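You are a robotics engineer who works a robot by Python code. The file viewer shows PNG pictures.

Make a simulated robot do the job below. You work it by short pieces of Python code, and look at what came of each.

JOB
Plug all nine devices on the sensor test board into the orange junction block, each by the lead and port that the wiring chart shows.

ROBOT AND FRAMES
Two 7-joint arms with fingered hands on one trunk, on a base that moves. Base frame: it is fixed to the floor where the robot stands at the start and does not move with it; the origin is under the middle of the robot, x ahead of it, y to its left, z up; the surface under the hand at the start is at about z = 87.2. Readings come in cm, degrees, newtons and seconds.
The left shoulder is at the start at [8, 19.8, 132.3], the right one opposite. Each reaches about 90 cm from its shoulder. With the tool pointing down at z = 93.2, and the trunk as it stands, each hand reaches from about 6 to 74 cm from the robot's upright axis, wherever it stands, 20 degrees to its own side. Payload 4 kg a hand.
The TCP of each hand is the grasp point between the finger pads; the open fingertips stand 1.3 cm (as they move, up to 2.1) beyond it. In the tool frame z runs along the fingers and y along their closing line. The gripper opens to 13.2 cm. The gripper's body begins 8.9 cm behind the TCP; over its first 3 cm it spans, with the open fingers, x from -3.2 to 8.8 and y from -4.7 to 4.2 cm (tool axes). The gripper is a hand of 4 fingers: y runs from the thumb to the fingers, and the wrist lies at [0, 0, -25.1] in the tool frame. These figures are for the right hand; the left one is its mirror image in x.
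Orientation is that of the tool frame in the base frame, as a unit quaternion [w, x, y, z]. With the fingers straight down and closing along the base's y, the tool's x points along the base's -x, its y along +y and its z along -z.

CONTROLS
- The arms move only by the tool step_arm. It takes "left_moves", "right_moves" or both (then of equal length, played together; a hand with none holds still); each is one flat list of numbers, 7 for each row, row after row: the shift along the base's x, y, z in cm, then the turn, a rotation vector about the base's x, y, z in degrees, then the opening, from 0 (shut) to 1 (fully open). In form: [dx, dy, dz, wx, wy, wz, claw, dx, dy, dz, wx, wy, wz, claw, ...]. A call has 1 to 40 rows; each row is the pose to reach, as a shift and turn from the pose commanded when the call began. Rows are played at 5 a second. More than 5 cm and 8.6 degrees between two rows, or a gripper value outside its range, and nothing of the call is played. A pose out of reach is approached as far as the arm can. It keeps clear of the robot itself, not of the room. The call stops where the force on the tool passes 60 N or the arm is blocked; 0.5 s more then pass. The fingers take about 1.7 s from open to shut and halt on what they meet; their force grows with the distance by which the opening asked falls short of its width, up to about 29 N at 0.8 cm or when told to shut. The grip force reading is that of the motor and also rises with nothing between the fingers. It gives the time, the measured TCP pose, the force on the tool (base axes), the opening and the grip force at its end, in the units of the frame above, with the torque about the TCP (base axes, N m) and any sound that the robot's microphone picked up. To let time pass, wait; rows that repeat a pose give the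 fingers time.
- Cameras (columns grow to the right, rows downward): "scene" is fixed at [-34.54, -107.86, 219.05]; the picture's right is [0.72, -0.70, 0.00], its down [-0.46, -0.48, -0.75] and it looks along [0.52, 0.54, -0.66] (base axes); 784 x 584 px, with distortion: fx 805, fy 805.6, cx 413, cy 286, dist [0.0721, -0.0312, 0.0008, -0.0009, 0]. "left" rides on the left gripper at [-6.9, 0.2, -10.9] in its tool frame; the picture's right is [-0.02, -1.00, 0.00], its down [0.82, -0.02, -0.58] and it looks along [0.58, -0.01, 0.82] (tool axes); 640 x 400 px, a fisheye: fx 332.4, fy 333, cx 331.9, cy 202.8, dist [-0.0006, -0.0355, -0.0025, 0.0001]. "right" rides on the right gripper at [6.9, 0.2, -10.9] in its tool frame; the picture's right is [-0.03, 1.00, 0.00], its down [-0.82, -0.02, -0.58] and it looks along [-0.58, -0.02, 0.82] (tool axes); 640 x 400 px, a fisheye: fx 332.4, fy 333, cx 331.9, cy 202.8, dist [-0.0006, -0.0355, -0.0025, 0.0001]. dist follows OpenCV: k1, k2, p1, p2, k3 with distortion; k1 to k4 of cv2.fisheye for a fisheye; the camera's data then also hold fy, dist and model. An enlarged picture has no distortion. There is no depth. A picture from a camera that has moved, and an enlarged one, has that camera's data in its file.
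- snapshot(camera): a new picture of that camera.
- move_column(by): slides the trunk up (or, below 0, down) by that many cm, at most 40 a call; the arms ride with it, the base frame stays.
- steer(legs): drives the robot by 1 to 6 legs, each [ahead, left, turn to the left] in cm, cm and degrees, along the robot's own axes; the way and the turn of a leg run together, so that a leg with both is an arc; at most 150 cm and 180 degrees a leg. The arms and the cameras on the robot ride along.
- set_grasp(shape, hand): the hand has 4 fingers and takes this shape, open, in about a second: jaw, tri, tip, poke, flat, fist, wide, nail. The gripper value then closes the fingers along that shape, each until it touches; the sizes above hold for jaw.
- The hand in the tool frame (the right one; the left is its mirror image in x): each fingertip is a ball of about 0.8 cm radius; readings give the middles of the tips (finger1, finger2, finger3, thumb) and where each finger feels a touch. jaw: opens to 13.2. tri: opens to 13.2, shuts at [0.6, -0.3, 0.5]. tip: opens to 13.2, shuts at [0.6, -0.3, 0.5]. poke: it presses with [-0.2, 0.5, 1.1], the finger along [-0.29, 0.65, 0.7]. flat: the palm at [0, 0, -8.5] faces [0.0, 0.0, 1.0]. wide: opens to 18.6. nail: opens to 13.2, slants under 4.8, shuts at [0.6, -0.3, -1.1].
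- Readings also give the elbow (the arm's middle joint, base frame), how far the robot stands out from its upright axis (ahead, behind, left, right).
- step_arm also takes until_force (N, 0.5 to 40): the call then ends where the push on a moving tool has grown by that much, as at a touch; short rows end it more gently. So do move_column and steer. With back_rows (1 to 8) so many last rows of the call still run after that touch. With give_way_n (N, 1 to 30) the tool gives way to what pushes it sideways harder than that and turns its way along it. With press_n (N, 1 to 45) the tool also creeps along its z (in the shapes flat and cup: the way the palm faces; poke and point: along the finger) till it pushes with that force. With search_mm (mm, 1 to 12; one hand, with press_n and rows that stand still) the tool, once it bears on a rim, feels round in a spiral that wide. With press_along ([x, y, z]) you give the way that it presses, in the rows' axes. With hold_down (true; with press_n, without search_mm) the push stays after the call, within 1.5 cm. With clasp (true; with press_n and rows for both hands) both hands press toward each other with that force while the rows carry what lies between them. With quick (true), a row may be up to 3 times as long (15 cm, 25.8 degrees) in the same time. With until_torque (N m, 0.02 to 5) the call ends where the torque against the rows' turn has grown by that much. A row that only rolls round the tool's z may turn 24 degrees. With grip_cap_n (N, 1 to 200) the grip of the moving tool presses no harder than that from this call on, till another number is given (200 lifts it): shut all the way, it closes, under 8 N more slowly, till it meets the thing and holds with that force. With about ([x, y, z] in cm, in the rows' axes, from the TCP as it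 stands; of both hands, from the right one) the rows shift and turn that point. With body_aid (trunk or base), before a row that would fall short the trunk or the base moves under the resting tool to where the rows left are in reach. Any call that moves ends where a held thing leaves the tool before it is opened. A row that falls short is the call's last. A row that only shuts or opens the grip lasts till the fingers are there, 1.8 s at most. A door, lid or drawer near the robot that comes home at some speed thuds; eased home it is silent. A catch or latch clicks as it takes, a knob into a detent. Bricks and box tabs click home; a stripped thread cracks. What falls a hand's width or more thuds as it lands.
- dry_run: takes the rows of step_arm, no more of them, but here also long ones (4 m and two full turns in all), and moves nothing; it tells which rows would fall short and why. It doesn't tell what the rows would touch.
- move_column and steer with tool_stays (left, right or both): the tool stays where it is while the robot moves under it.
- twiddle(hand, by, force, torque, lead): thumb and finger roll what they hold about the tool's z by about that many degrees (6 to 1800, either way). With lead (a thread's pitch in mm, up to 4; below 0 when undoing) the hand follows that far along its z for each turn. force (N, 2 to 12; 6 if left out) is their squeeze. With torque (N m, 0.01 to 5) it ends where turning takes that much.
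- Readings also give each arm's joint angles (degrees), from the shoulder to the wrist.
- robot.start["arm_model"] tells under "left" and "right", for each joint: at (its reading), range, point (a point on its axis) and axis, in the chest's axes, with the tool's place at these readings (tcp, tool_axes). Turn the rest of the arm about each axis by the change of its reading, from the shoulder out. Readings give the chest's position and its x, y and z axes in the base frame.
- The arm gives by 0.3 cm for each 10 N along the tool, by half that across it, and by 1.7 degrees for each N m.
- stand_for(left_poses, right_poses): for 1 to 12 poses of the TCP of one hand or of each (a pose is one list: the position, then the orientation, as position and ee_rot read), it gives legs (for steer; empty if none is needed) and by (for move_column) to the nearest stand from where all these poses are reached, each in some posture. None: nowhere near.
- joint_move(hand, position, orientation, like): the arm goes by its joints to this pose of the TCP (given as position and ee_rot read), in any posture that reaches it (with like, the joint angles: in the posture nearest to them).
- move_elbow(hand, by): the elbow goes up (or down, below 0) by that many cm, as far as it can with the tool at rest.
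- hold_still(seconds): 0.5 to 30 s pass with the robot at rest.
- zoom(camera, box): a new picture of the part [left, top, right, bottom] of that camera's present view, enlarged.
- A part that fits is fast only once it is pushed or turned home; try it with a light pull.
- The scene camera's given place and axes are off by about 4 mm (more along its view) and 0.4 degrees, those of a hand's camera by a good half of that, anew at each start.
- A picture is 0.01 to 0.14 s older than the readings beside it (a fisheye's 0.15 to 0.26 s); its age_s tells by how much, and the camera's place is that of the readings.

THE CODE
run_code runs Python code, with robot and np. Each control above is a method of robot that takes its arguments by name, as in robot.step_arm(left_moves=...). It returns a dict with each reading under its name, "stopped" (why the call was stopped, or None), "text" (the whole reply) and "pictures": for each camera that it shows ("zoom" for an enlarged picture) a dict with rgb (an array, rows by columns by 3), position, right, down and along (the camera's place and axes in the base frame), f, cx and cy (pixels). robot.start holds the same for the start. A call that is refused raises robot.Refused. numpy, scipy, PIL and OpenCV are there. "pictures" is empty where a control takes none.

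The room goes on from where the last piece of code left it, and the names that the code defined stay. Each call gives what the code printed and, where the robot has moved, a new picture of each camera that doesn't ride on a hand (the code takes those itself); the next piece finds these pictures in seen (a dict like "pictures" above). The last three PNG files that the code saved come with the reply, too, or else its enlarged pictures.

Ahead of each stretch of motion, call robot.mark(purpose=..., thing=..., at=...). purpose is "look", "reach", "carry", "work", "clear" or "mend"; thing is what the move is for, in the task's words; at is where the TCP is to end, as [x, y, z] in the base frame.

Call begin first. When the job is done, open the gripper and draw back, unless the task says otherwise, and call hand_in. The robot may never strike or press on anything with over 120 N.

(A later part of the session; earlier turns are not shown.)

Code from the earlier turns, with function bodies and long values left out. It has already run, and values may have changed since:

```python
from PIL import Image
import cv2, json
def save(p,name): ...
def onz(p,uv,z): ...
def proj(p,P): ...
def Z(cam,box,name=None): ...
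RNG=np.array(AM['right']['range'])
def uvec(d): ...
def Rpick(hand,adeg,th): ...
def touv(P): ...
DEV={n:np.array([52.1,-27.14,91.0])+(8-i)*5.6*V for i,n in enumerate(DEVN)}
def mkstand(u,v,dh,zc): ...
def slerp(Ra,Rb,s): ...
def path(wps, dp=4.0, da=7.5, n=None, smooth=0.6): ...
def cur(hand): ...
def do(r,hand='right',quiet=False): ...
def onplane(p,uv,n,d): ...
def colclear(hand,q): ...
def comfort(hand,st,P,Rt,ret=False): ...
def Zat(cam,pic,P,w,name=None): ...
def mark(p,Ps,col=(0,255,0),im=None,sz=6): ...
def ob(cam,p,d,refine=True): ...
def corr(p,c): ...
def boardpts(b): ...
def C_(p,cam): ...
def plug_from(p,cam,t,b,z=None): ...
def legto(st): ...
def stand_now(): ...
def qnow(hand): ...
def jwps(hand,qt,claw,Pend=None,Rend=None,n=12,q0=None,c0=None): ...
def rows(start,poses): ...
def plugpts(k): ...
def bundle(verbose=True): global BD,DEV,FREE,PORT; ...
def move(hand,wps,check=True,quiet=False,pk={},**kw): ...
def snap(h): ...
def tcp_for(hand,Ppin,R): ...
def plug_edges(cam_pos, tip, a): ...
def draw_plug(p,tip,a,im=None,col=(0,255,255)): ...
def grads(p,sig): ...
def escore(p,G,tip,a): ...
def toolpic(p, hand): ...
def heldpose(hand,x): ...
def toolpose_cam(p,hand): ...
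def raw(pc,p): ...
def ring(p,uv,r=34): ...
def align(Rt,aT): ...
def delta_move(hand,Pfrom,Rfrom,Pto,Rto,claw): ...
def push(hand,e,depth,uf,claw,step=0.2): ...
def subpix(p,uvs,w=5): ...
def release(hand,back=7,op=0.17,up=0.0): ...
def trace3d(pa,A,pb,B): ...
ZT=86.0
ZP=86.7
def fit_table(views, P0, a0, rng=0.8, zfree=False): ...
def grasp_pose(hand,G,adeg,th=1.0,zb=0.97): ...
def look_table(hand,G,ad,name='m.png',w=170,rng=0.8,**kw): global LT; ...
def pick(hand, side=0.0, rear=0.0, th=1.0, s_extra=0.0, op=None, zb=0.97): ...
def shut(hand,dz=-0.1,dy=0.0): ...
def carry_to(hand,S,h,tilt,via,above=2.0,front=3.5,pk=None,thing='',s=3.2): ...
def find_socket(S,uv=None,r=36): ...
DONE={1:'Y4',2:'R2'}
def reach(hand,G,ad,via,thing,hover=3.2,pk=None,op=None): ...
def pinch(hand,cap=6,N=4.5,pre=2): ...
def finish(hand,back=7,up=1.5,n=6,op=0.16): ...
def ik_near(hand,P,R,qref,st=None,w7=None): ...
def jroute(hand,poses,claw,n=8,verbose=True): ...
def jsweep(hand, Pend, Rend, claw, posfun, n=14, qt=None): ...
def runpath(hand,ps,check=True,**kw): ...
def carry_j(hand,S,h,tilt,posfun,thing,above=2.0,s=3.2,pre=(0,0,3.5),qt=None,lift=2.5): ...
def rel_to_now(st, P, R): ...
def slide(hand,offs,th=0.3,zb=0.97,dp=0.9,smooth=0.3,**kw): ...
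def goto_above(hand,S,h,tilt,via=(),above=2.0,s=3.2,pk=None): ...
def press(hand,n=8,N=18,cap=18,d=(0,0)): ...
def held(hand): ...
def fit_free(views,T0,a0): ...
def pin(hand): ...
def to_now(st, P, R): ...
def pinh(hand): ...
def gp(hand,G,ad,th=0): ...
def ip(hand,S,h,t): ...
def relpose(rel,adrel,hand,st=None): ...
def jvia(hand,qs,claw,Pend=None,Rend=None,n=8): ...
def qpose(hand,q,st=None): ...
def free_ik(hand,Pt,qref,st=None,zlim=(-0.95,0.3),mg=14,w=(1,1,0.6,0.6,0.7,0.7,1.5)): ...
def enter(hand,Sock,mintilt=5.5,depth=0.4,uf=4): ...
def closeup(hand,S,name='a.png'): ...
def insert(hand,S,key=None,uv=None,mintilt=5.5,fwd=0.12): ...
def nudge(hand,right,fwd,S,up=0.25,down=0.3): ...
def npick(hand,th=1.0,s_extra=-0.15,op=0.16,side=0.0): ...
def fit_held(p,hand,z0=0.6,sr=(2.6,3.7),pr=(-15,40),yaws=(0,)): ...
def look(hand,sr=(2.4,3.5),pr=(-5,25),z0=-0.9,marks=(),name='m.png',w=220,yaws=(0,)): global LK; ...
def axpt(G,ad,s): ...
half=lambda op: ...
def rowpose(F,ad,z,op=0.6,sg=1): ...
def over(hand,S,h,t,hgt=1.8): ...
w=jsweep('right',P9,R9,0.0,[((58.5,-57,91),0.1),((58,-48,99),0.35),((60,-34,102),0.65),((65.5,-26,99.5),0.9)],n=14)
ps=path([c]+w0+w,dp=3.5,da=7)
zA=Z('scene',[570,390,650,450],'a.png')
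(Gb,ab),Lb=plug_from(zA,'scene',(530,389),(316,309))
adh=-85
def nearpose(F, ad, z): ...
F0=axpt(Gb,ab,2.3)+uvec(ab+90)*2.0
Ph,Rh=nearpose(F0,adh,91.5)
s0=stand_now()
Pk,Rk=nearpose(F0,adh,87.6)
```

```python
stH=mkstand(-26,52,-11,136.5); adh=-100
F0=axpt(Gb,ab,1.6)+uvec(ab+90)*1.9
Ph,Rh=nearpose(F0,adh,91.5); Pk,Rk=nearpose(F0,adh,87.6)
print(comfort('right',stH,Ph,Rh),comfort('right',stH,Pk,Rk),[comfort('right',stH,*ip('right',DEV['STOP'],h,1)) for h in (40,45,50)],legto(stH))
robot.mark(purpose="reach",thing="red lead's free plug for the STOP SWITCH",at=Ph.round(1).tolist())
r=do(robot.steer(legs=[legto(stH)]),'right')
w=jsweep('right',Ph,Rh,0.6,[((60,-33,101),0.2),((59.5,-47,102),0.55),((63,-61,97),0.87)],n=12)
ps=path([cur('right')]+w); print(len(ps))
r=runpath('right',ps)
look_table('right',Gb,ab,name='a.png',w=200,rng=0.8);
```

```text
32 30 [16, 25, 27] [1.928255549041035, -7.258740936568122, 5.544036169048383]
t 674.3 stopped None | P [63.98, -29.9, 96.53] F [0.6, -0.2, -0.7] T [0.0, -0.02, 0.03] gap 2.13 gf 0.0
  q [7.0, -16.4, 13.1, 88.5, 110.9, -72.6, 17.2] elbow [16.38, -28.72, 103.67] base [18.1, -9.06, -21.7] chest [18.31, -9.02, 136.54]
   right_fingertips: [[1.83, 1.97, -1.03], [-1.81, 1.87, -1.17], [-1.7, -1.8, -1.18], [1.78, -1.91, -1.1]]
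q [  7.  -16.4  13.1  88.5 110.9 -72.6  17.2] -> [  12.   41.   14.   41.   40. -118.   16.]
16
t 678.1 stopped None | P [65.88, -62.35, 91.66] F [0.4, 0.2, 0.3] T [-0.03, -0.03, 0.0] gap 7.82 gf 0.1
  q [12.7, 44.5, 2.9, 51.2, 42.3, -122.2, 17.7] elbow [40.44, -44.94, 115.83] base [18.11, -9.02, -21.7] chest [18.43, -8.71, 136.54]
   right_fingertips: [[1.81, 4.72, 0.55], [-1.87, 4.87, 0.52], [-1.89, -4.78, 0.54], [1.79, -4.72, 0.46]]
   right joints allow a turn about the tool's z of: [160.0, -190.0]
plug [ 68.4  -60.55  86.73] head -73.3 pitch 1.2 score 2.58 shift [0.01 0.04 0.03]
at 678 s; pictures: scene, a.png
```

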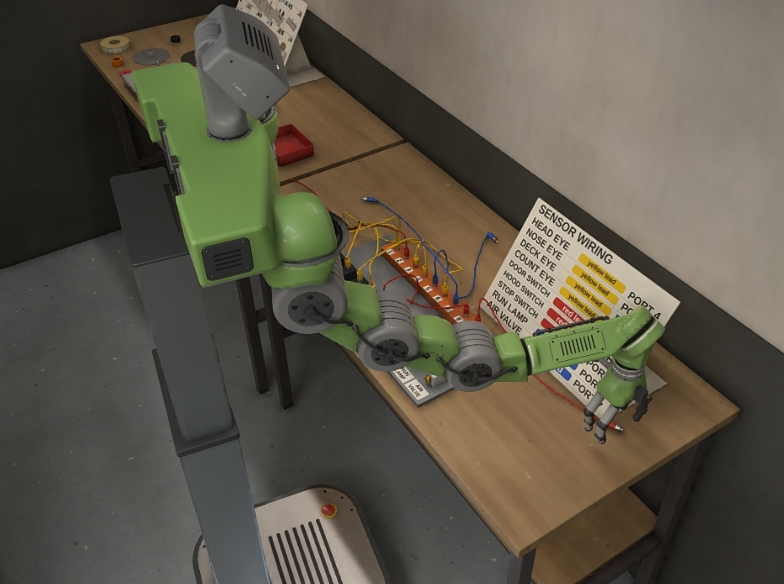

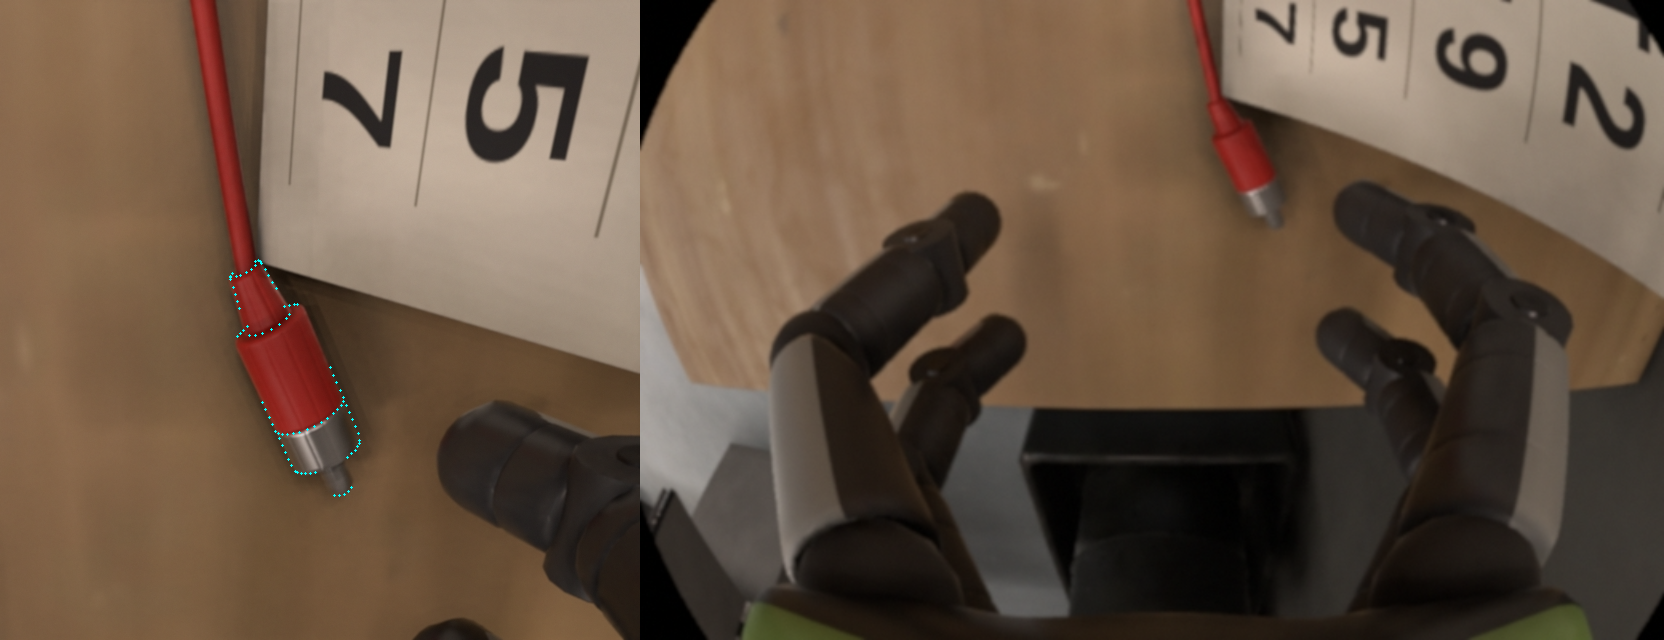

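```python
Gb,ab=LT['G'],LT['ad']; F0=axpt(Gb,ab,1.7)+uvec(ab+90)*1.85
D=lambda PR,op: delta_move('right',LT['Pc'],LT['Rc'],PR[0],PR[1],op)
F1=F0+[-4,0.2,0]; F2=F0+[-8.6,0.8,0]
Gx=np.array([F2[0]-1.0,F2[1]+0.7,ZP]); Pe,Re=grasp_pose('right',Gx,-95,0,1.3); Pe=Pe+[0,0,3]
w=[D(nearpose(F0,-100,88.6),0.6),D(nearpose(F0,-100,87.55),0.6),D(nearpose(F1,-100,87.55),0.6),D(nearpose(F2,-99,87.55),0.6),D(nearpose(F2+[0.3,0,0],-98,89.6),0.6),D((Pe,Re),0.16)]
robot.mark(purpose="work",thing="draw the red plug away from the chart stand",at=Pe.round(1).tolist())
r=move('right',w,check=False,pk=dict(dp=1.1,da=4,smooth=0.25))
look_table('right',Gx,-95,name='a.png',w=200,rng=1.6);
```

```text
t 682.6 stopped None | P [61.19, -58.05, 89.24] F [0.4, 0.6, -0.4] T [-0.01, -0.02, -0.02] gap 2.44 gf 6.7
  q [11.5, 26.5, 11.4, 66.3, 47.6, -131.3, 19.9] elbow [35.5, -41.25, 110.55] base [18.11, -9.02, -21.7] chest [18.44, -8.67, 136.53]
   right_fingertips: [[1.72, 1.93, -1.04], [-1.83, 1.88, -1.1], [-1.78, -1.79, -0.96], [1.8, -2.07, -1.04]]
   right joints allow a turn about the tool's z of: [150.0, -190.0]
plug [ 59.39 -59.86  86.73] head -101.3 pitch -2.1 score 0.93 shift [-1.61  0.1   0.03]
at 683 s; pictures: scene, a.png
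```

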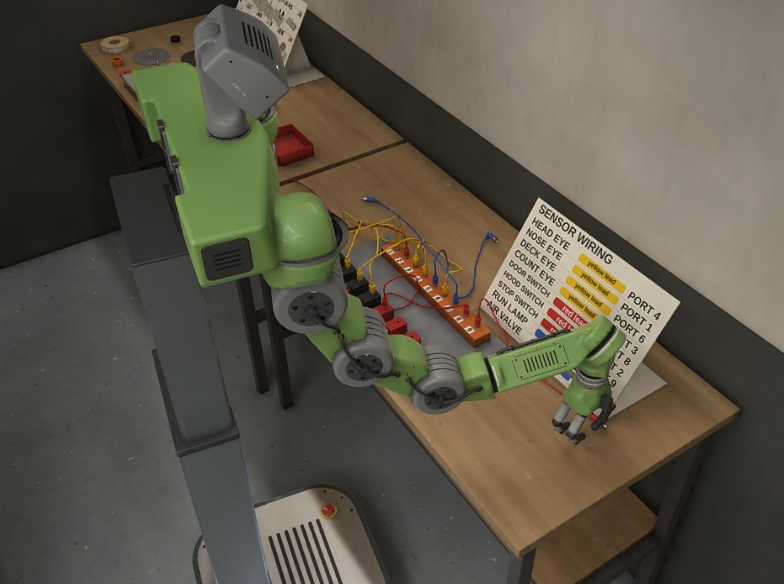

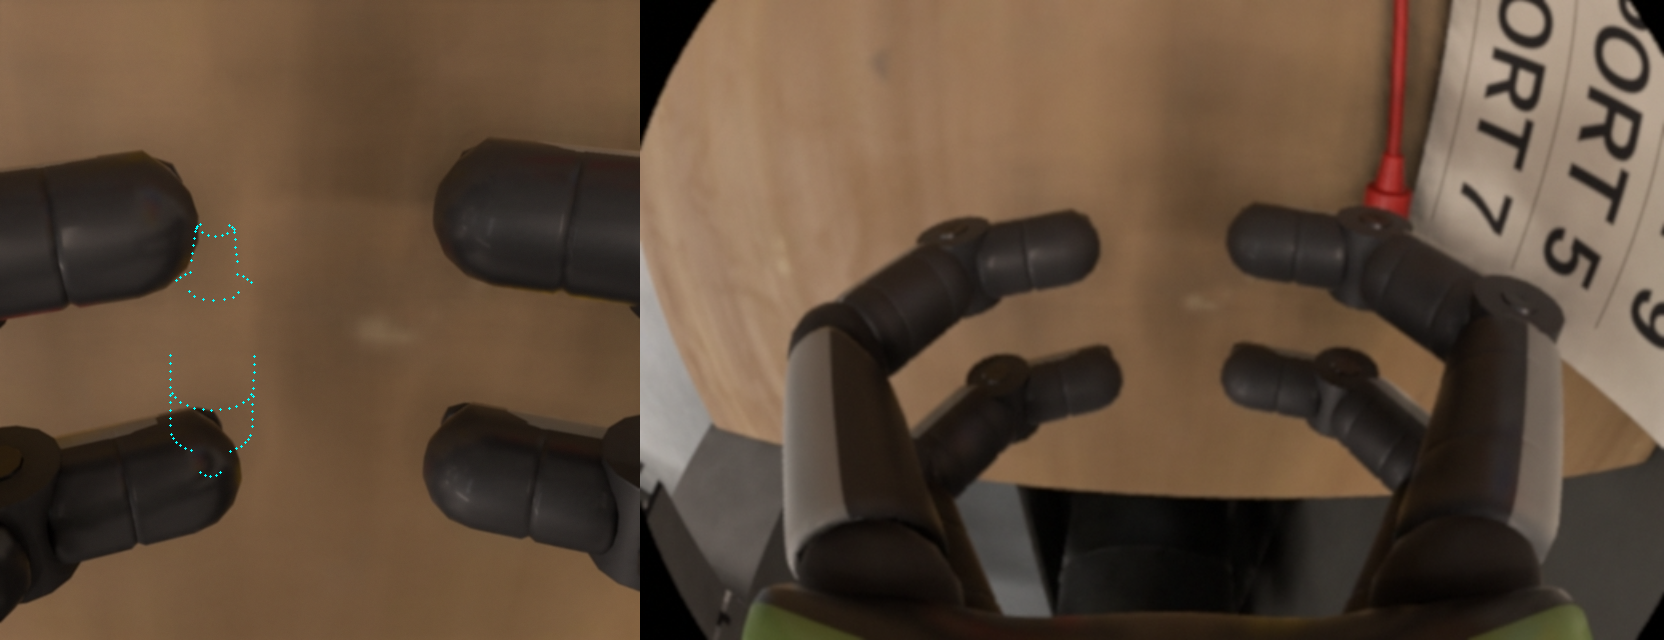

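```python
p=snap('right'); zz=Z('right',[400,0,560,200],'a.png'); zB=Z('scene',[470,290,680,447],'b.png'); zA=Z('scene',[570,395,630,440],'c.png')
uv=np.array([(1392,157),(1398,100),(1400,50),(1400,0)],float); uv=(uv-[640,0])/1.6
print(onz(C_(p,'right'),uv,86.5))
```

```text
[[ 67.89 -56.27  86.5 ]
 [ 68.02 -54.61  86.5 ]
 [ 68.07 -53.2   86.5 ]
 [ 68.12 -51.8   86.5 ]]
at 683 s; pictures: a.png, b.png, c.png
```

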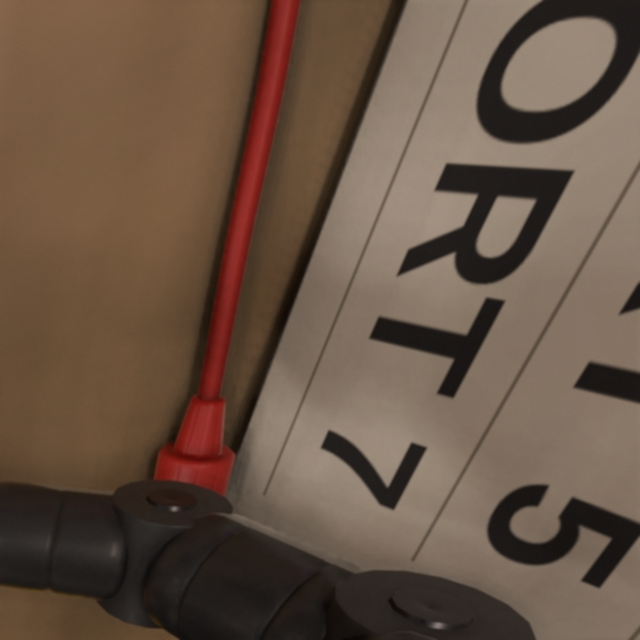

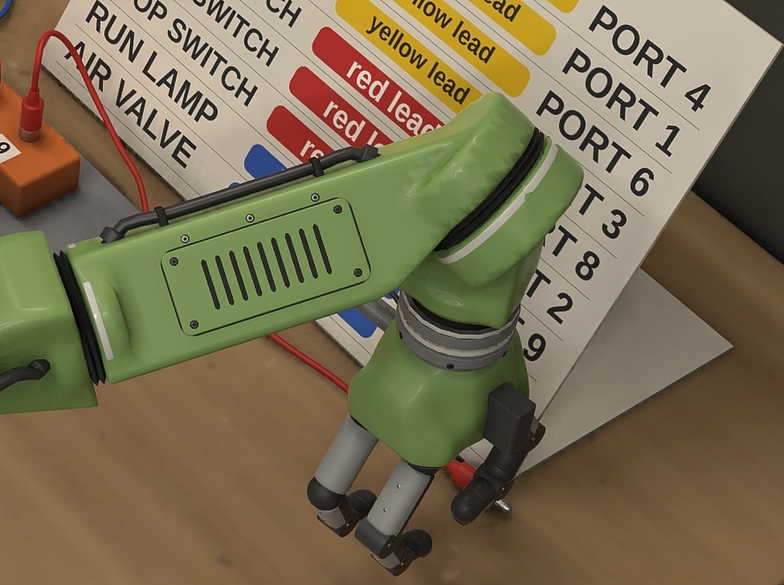

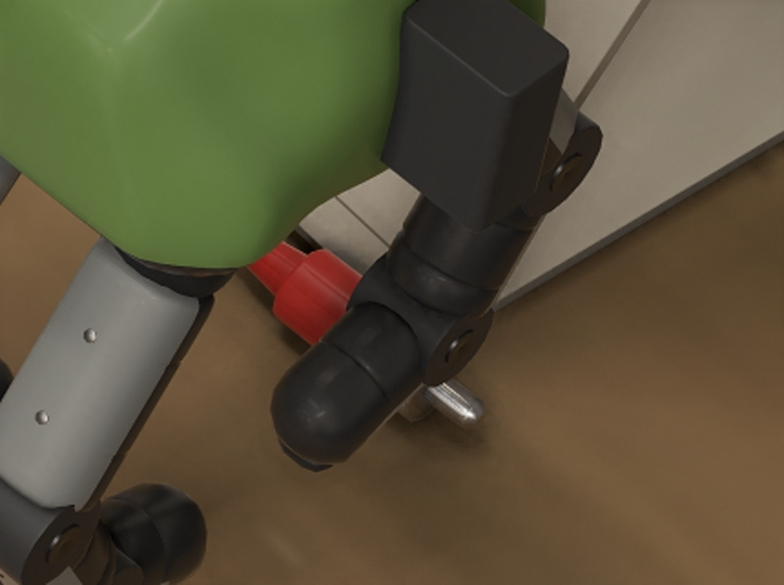

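```python
c=cur('right'); Ph,Rh=nearpose(np.array([68.6,-44.5,0]),-95,93.0); print(Ph)
robot.mark(purpose="mend",thing="red lead's cord, to draw its plug off the chart stand",at=Ph.round(1).tolist())
r=move('right',[(c[0]+[0.3,2,2.8],c[1],0.25),(Ph,Rh,0.6)],pk=dict(dp=3.0))
p=snap('right'); Image.fromarray(cv2.resize(p['rgb'],(1280,800),interpolation=cv2.INTER_CUBIC)).save('a.png'); zB=Z('scene',[470,300,680,457],'b.png')
```

```text
[ 63.71 -45.88  93.  ]
t 684.4 stopped None | P [63.75, -45.96, 92.82] F [0.2, -0.2, 0.1] T [-0.01, -0.01, -0.02] gap 8.37 gf 0.0
  q [-2.2, 15.5, 25.5, 71.8, 59.8, -147.5, 45.1] elbow [35.42, -36.09, 109.8] base [18.11, -9.02, -21.7] chest [18.4, -8.61, 136.15]
   right_fingertips: [[1.79, 4.72, 0.54], [-1.75, 4.66, 0.52], [-1.83, -4.77, 0.48], [1.86, -4.6, 0.56]]
   right joints allow a turn about the tool's z of: [140.0, -220.0]
at 684 s; pictures: scene, a.png, b.png
```

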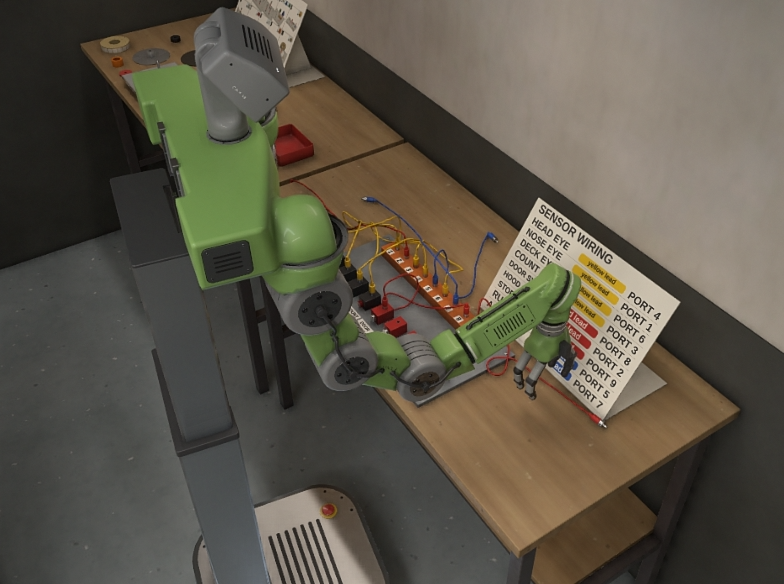

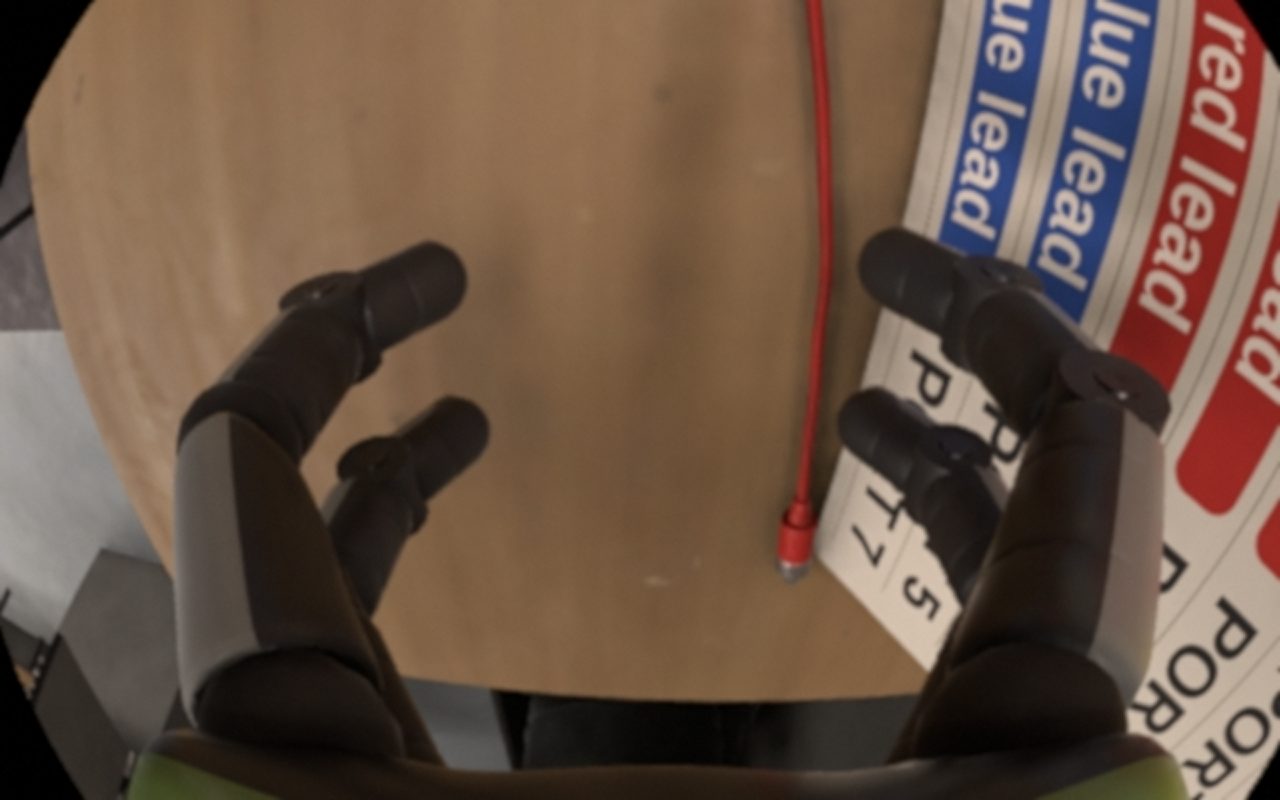

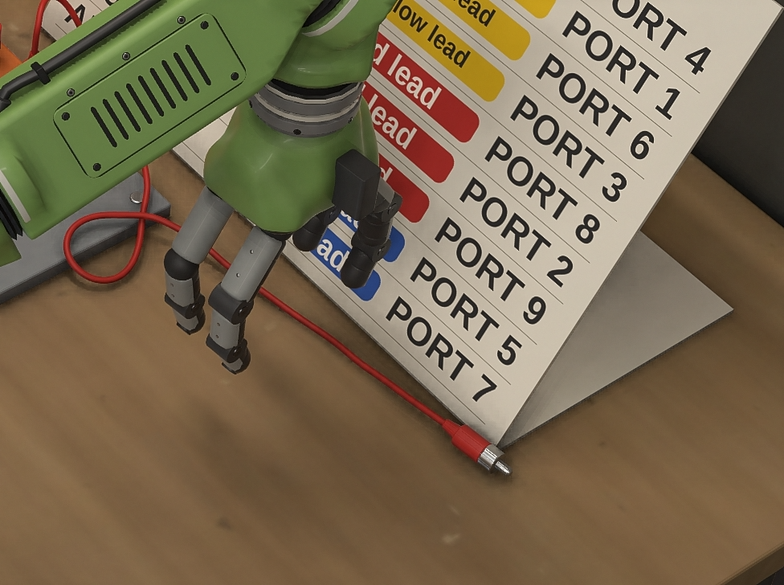

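```python
pc=C_(p,'right'); zc=C_(zB,'scene')
cordH=np.array([(814,0),(819,60),(823,130),(826,200),(826,260),(820,330),(812,410),(804,490)],float)/2
scn=np.array([(140,215),(168,224),(222,262),(265,296),(300,319),(335,344),(380,376),(420,405),(445,424)],float)
scd=np.array([np.interp(np.linspace(0,8,200),np.arange(9),scn[:,k]) for k in range(2)]).T
for u in cordH:
    best=min(((np.linalg.norm(scd-proj(zc,onz(pc,[u],z)[0])[0],axis=1).min(),z) for z in np.arange(86,92,0.05)))
    print(onz(pc,[u],best[1])[0].round(2),round(best[0],1))
print('foot',onz(pc,np.array([(943,0),(925,110),(905,220),(872,340),(840,450),(815,553)],float)/2,86.05).round(2))
print('loop',onz(zc,[(146,170),(140,250),(105,280),(68,245),(95,216)],87.5).round(1))
```

```text
Traceback (most recent call last):
  File "code269", line 6, in <module>
    best=min(((np.linalg.norm(scd-proj(zc,onz(pc,[u],z)[0])[0],axis=1).min(),z) for z in np.arange(86,92,0.05)))
  File "code269", line 6, in <genexpr>
    best=min(((np.linalg.norm(scd-proj(zc,onz(pc,[u],z)[0])[0],axis=1).min(),z) for z in np.arange(86,92,0.05)))
                                  ~~~~^^^^^^^^^^^^^^^^^^^^^
  File "code3", line 22, in proj
    P=np.array(P,float).reshape(-1,3); c=(P-np.array(p['position']))@camR(p).T; K=Kof(p)
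ValueError: cannot reshape array of size 1 into shape (3)
at 684 s; pictures: none, as the robot has not moved
```

```python
def o1(c,u,z): return np.array(onz(c,[u],z)).reshape(-1,3)[0]
def cordtri(pc,cordH,zc,scn,zr=(86,92)):
    n=len(scn); scd=np.array([np.interp(np.linspace(0,n-1,400),np.arange(n),np.array(scn,float)[:,k]) for k in range(2)]).T; out=[]
    for u in cordH:
        best=min(((np.linalg.norm(scd-proj(zc,o1(pc,u,z))[0],axis=1).min(),z) for z in np.arange(*zr,0.05)))
        out.append(o1(pc,u,best[1])); print(out[-1].round(2),round(best[0],1))
    return np.array(out)
cordtri(pc,cordH,zc,scn)
print('foot',onz(pc,np.array([(943,0),(925,110),(905,220),(872,340),(840,450),(815,553)],float)/2,86.05).round(2))
print('loop',onz(zc,[(146,170),(140,250),(105,280),(68,245),(95,216)],87.5).round(1))
```

```text
[ 68.53 -39.64  86.2 ] 0.4
[ 68.61 -41.33  86.  ] 0.8
[ 68.63 -43.32  86.  ] 2.2
[ 68.67 -45.39  86.  ] 2.3
[ 68.66 -47.27  86.  ] 2.8
[ 68.5  -49.64  86.  ] 1.2
[ 68.26 -52.64  86.1 ] 0.4
[ 68.01 -56.    86.4 ] 2.4
foot [[ 72.24 -39.51  86.05]
 [ 71.62 -42.77  86.05]
 [ 71.09 -46.1   86.05]
 [ 70.22 -50.14  86.05]
 [ 69.35 -54.57  86.05]
 [ 68.66 -59.96  86.05]]
loop [[ 70.1 -31.8  87.5]
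 [ 64.8 -35.8  87.5]
 [ 61.6 -35.9  87.5]
 [ 62.1 -32.6  87.5]
 [ 65.  -32.1  87.5]]
at 684 s; pictures: none, as the robot has not moved
```

```python
LTp=dict(zip(('Pc','Rc'),toolpose_cam(p,'right')))
D=lambda PR,op: delta_move('right',LTp['Pc'],LTp['Rc'],PR[0],PR[1],op)
Fn=np.array([70.2,-39.6,0])
w=[D(nearpose(Fn+[-0.3,0,0],-95,90.5),0.6),D(nearpose(Fn,-95,88.6),0.6),D(nearpose(Fn,-95,87.45),0.6)]
c=cur('right'); ps=path([c]+w,dp=1.6,da=4,smooth=0.25); print(robot.dry_run(right_moves=rows(c,ps))['text'])
Pe,Re=nearpose(np.array([53.5,-45,0]),-85,87.4)
ps2=path([ps[-1],(Pe,Re,0.6)],dp=2.0); print(robot.dry_run(right_moves=rows(c,ps+ps2))['text']); print(RNG)
st=stand_now()
print([(ad,comfort('right',st,*gp('right',G,ad),True)) for G,ad in (((58,-52),-45),((62,-50),-25),((63.5,-47),-10))])
```

```text
every row is in reach
right fingertips at the last pose, as now bent (base frame): [[70.0, -39.6, 86.9], [69.6, -43.2, 86.9], [60.2, -42.4, 86.9], [60.7, -38.8, 86.9]]
every row is in reach
right fingertips at the last pose, as now bent (base frame): [[53.3, -45.0, 87.1], [53.6, -48.6, 87.1], [44.2, -49.4, 87.1], [44.1, -45.8, 87.1]]
[[-107.  107.]
 [ -66.  124.]
 [ -26.   95.]
 [   2.  147.]
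 [-164.  164.]
 [-164.  164.]
 [-172.  172.]]
[(-45, (24, [6, 5, 27, 72, 48, -131, -25])), (-25, (32, [2, 16, 13, 75, 47, -131, -41])), (-10, (32, [-1, 18, 10, 76, 47, -131, -53]))]
at 684 s; pictures: scene
```

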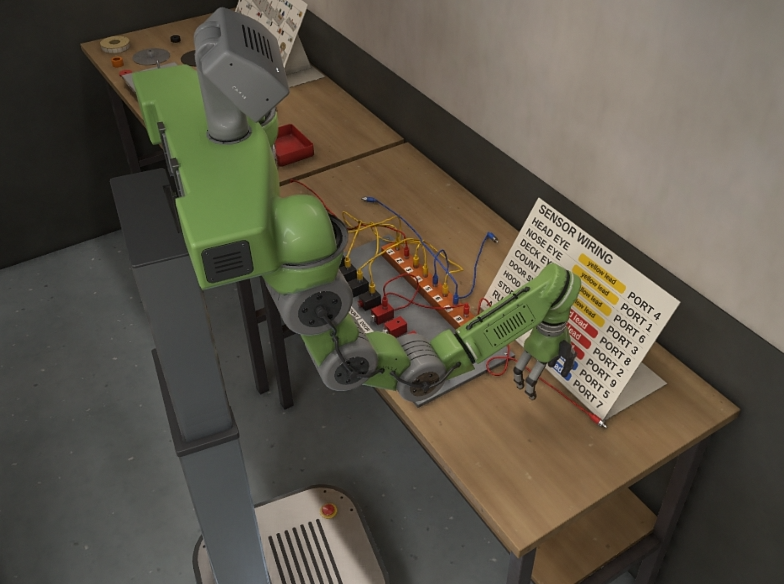

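```python
robot.mark(purpose="mend",thing="red lead's cord, to draw its plug off the chart stand",at=Pe.round(1).tolist())
r=runpath('right',ps,check=False)
p=snap('right'); Image.fromarray(cv2.resize(p['rgb'],(1280,800),interpolation=cv2.INTER_CUBIC)).save('a.png')
```

```text
t 686.2 stopped None | P [65.24, -41.04, 87.42] F [-0.3, -0.9, 0.0] T [0.01, 0.0, -0.01] gap 7.82 gf 0.0
  q [-8.3, 17.5, 17.8, 69.2, 48.7, -132.3, 40.0] elbow [35.61, -34.13, 108.57] base [18.11, -9.02, -21.7] chest [18.4, -8.57, 136.15]
   right_fingertips: [[1.79, 4.72, 0.54], [-1.84, 4.8, 0.52], [-1.83, -4.77, 0.48], [1.87, -4.71, 0.47]]
   right joints allow a turn about the tool's z of: [140.0, -210.0]
at 686 s; pictures: scene, a.png
```

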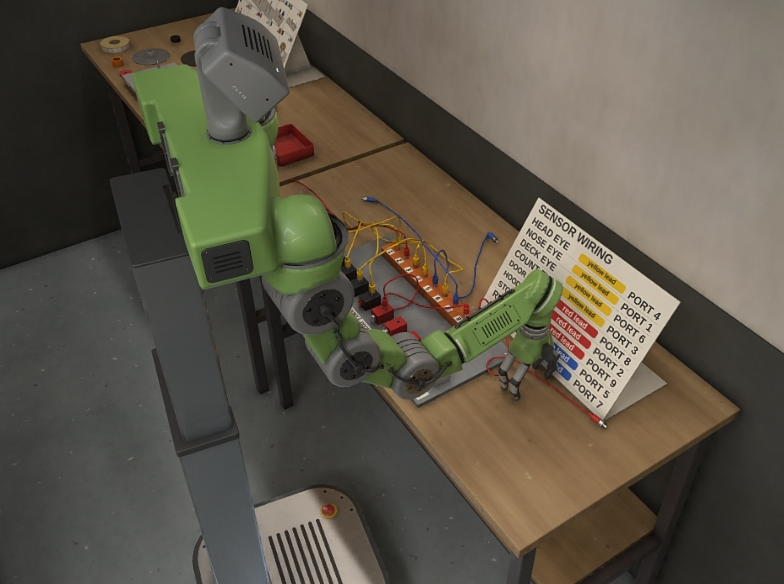

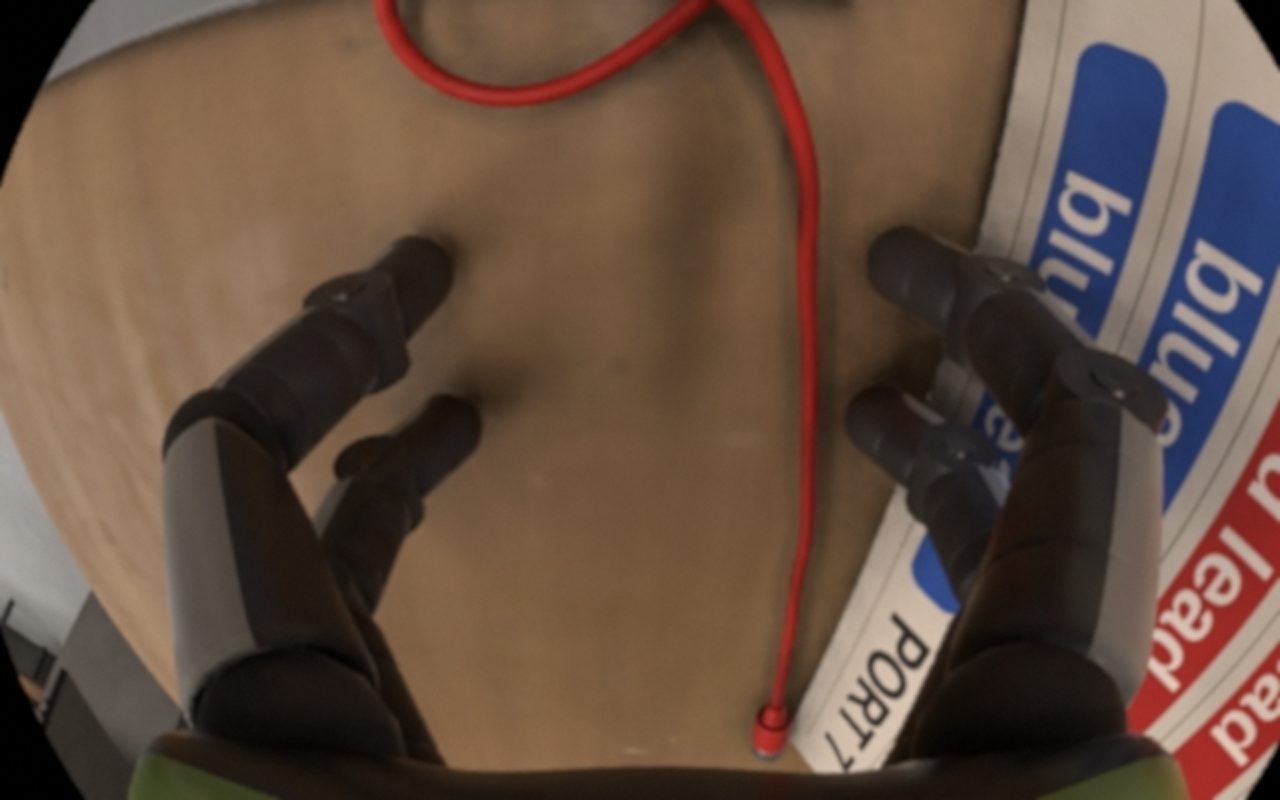

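```python
c=cur('right'); Pe,Re=nearpose(np.array([53.5,-45,0]),-85,c[0][2])
ps2=path([c,(Pe,Re,0.6)],dp=1.7)
r=do(robot.step_arm(right_moves=rows(c,[c]+ps2),press_n=1.5,press_along=[0,0,-1]),'right')
p=snap('right'); Image.fromarray(cv2.resize(p['rgb'],(1280,800),interpolation=cv2.INTER_CUBIC)).save('a.png'); zB=Z('scene',[450,320,660,477],'b.png')
```

```text
t 689.3 stopped None | P [48.83, -47.23, 87.55] F [0.4, -0.1, 0.5] T [-0.01, 0.04, 0.0] gap 7.89 gf 0.1
  q [8.0, -10.9, 28.2, 94.4, 58.4, -145.6, 23.8] elbow [22.78, -32.19, 104.67] base [18.11, -9.02, -21.7] chest [18.29, -8.57, 136.13]
   right_fingertips: [[1.77, 4.79, 0.46], [-1.84, 4.8, 0.52], [-1.73, -4.88, 0.68], [1.87, -4.71, 0.47]]
   right_touch: [-, -, [-1.94, -4.95, 1.43], -]
   right joints allow a turn about the tool's z of: [160.0, -200.0]
at 691 s; pictures: scene, a.png, b.png
```

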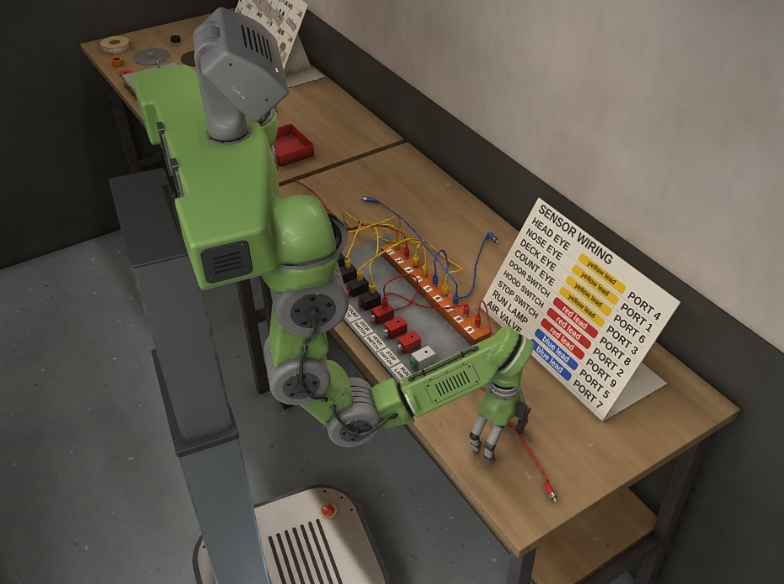

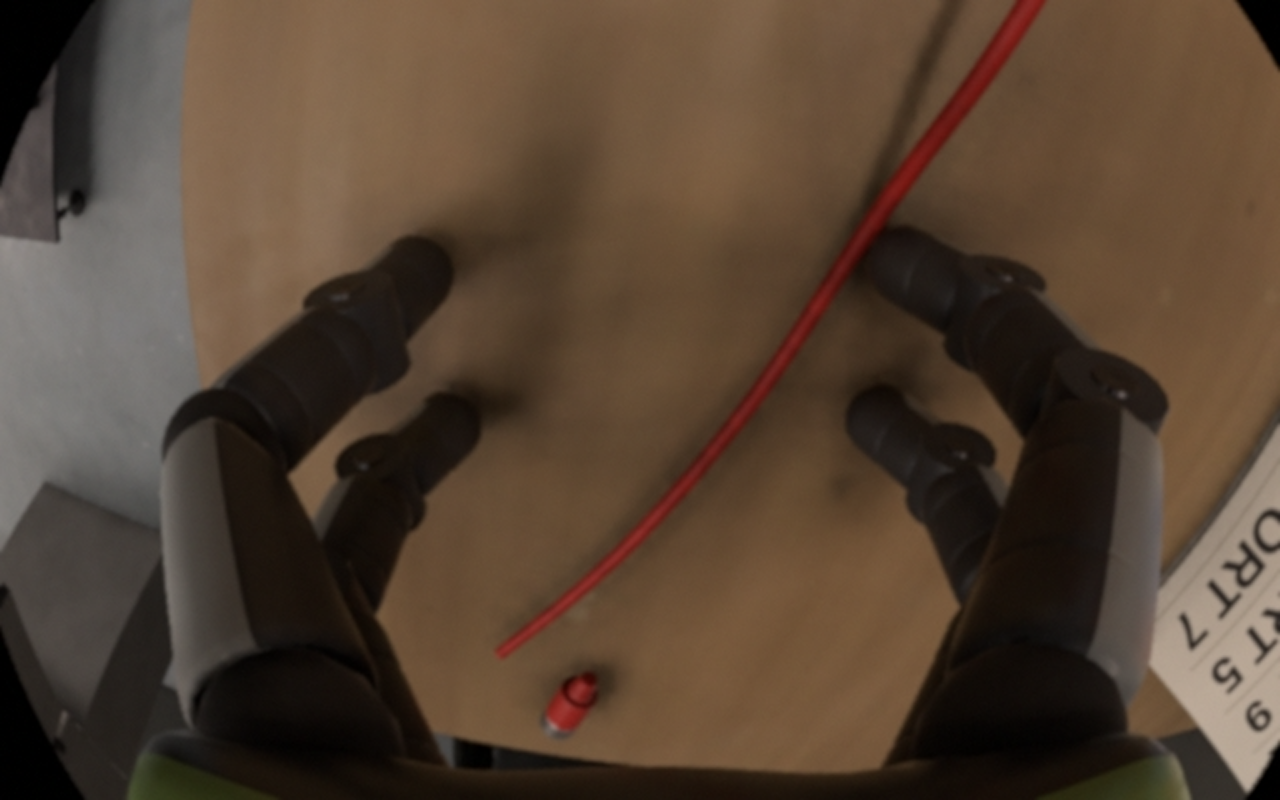

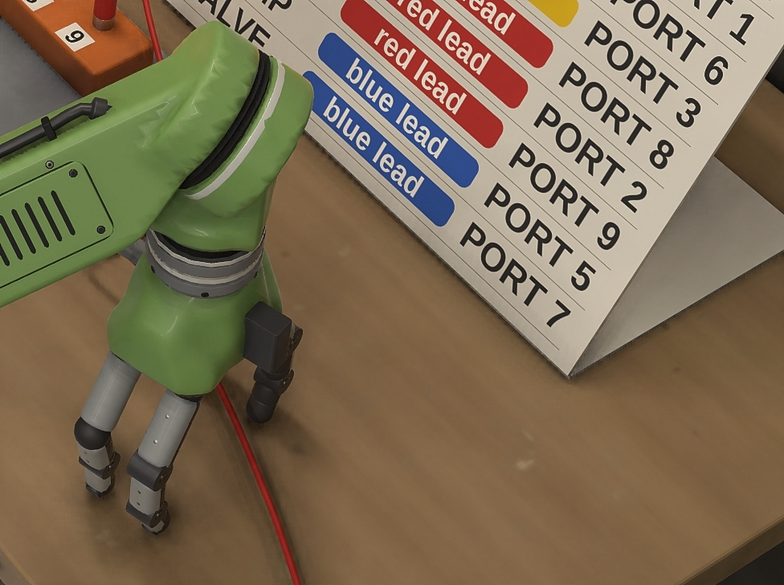

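```python
p=snap('right'); Image.fromarray(cv2.resize(p['rgb'],(1280,800),interpolation=cv2.INTER_CUBIC)).save('a.png'); zA=Z('scene',[510,460,590,520],'b.png'); save(snap('scene'),'c.png')
```

```text
at 695 s; pictures: a.png, b.png, c.png
```

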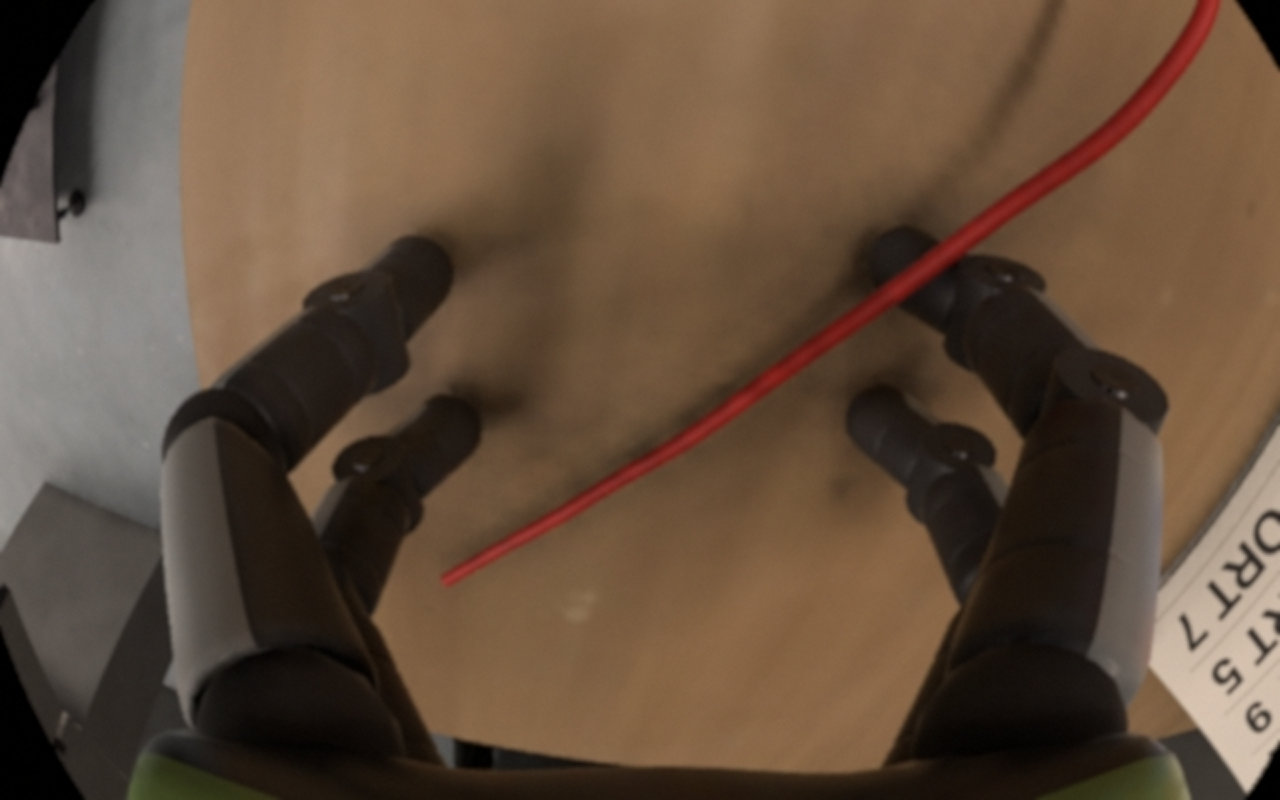

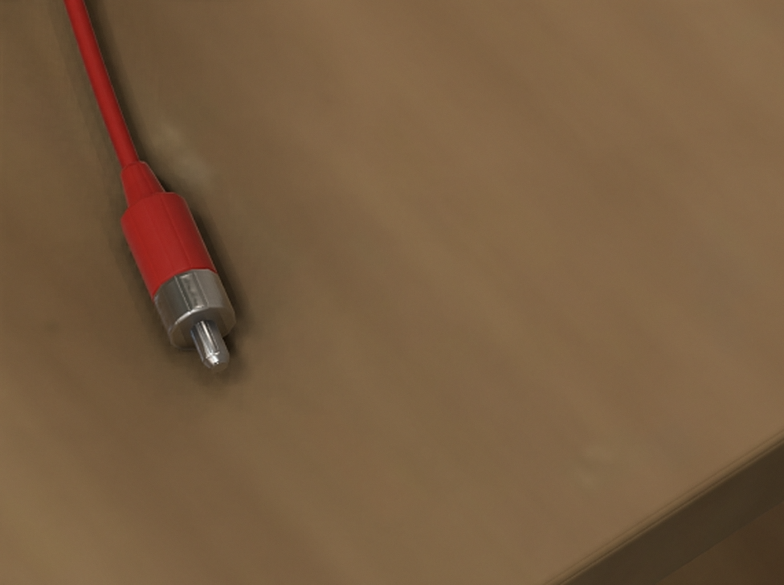

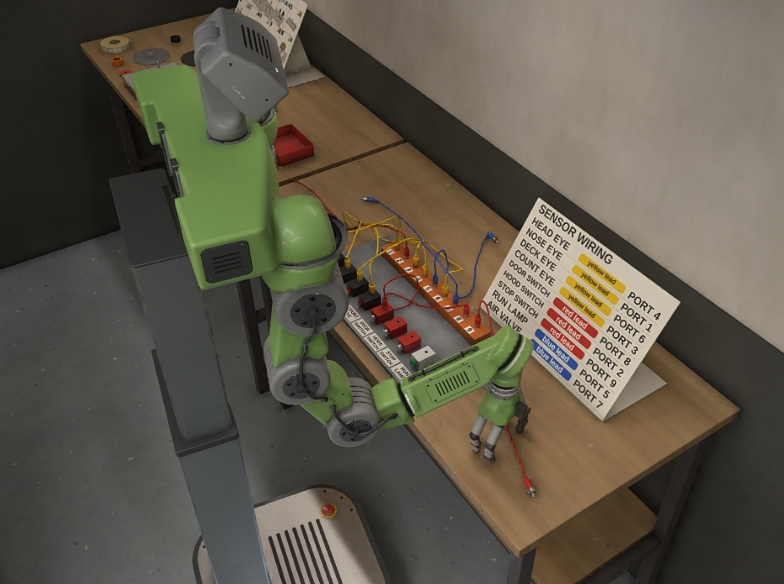

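```python
ims=[]
for i in range(3):
    r=robot.zoom(camera='scene',box=[460,420,620,540]); z_=r['pictures']['zoom']; ims.append(cv2.resize(z_['rgb'],(520,390))); print(r['text'][:80].replace('\n',' '))
Image.fromarray(np.hstack(ims)).save('b.png')
p=snap('right'); Image.fromarray(cv2.resize(p['rgb'],(1280,800),interpolation=cv2.INTER_CUBIC)).save('a.png')
```

```text
4.92 times; it has an f, cx and cy of its own
4.92 times; it has an f, cx and cy of its own
4.92 times; it has an f, cx and cy of its own
at 695 s; pictures: b.png, a.png
```

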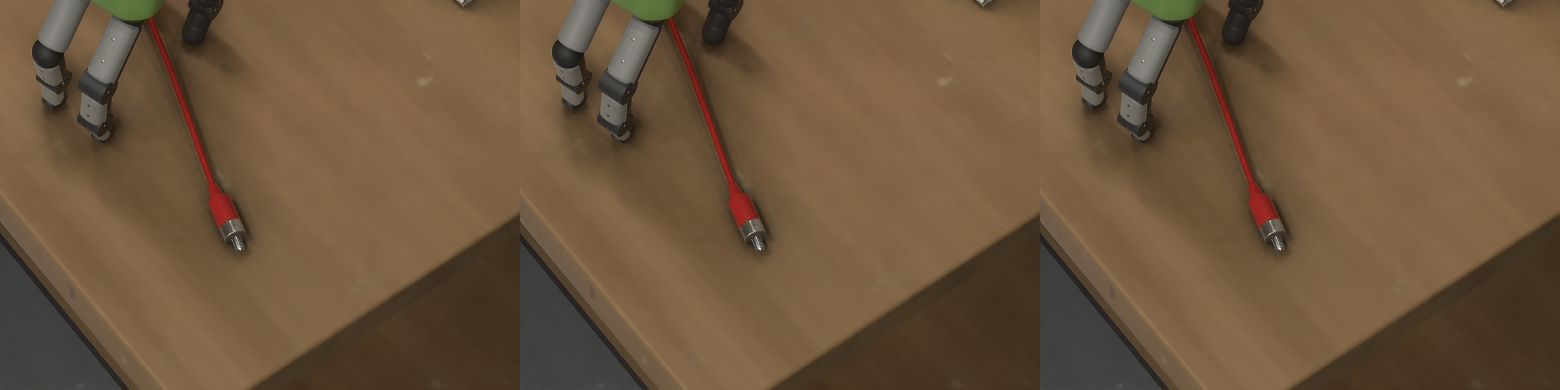

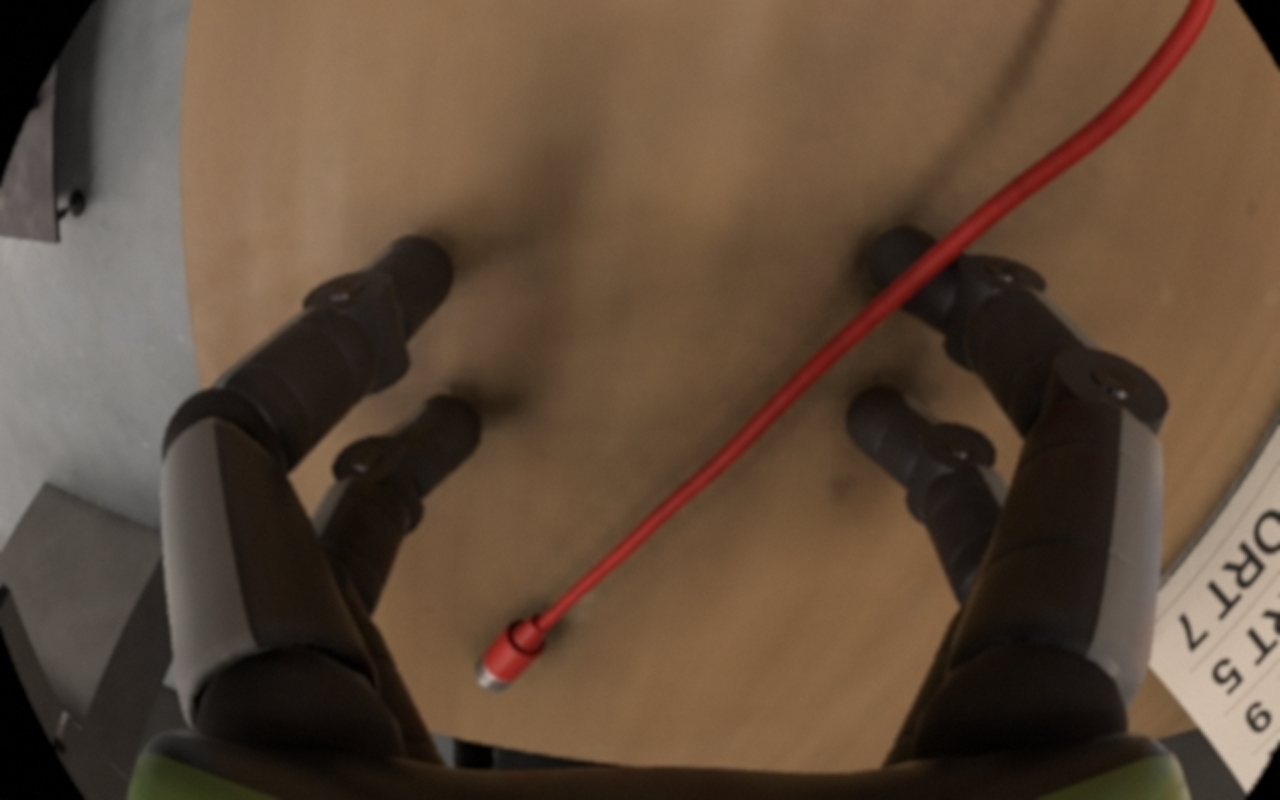

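```python
(Gb,ab),Lb=plug_from(zA,'scene',(217,365),(132,163)); print(Gb,ab,Lb)
Ph,Rh=grasp_pose('right',Gb,ab,0,1.3); Ph=Ph+[0,0,3]; print(comfort('right',stand_now(),Ph,Rh,True))
c=cur('right')
robot.mark(purpose="reach",thing="red lead's free plug for the STOP SWITCH",at=Ph.round(1).tolist())
r=move('right',[(c[0]*0.7+Ph*0.3+[0,0,1.2],slerp(c[1],Rh,0.3),0.55),(c[0]*0.35+Ph*0.65+[0,0,1.2],slerp(c[1],Rh,0.7),0.35),(Ph,Rh,0.16)],pk=dict(dp=2.2,da=6))
look_table('right',Gb,ab,name='a.png',w=200,rng=1.6);
```

```text
[ 44.96 -57.82  86.7 ] -120.23214415184337 4.8375359604066945
(14, [21, -8, 34, 86, 59, -147, 46])
t 696.8 stopped None | P [45.95, -56.21, 88.87] F [0.8, -0.8, -0.4] T [0.02, 0.0, 0.0] gap 2.51 gf 5.5
  q [22.1, -8.5, 35.4, 84.9, 58.4, -145.8, 44.8] elbow [24.43, -35.77, 106.25] base [18.11, -9.02, -21.7] chest [18.29, -8.57, 136.13]
   right_fingertips: [[1.8, 1.92, -1.08], [-1.83, 1.95, -1.13], [-1.78, -1.99, -1.12], [1.89, -2.12, -0.96]]
   right joints allow a turn about the tool's z of: [140.0, -230.0]
plug [ 42.87 -58.15  86.94] head -111.8 pitch 6.3 score 1.31 shift [-2.09 -0.33  0.24]
at 698 s; pictures: scene, a.png
```

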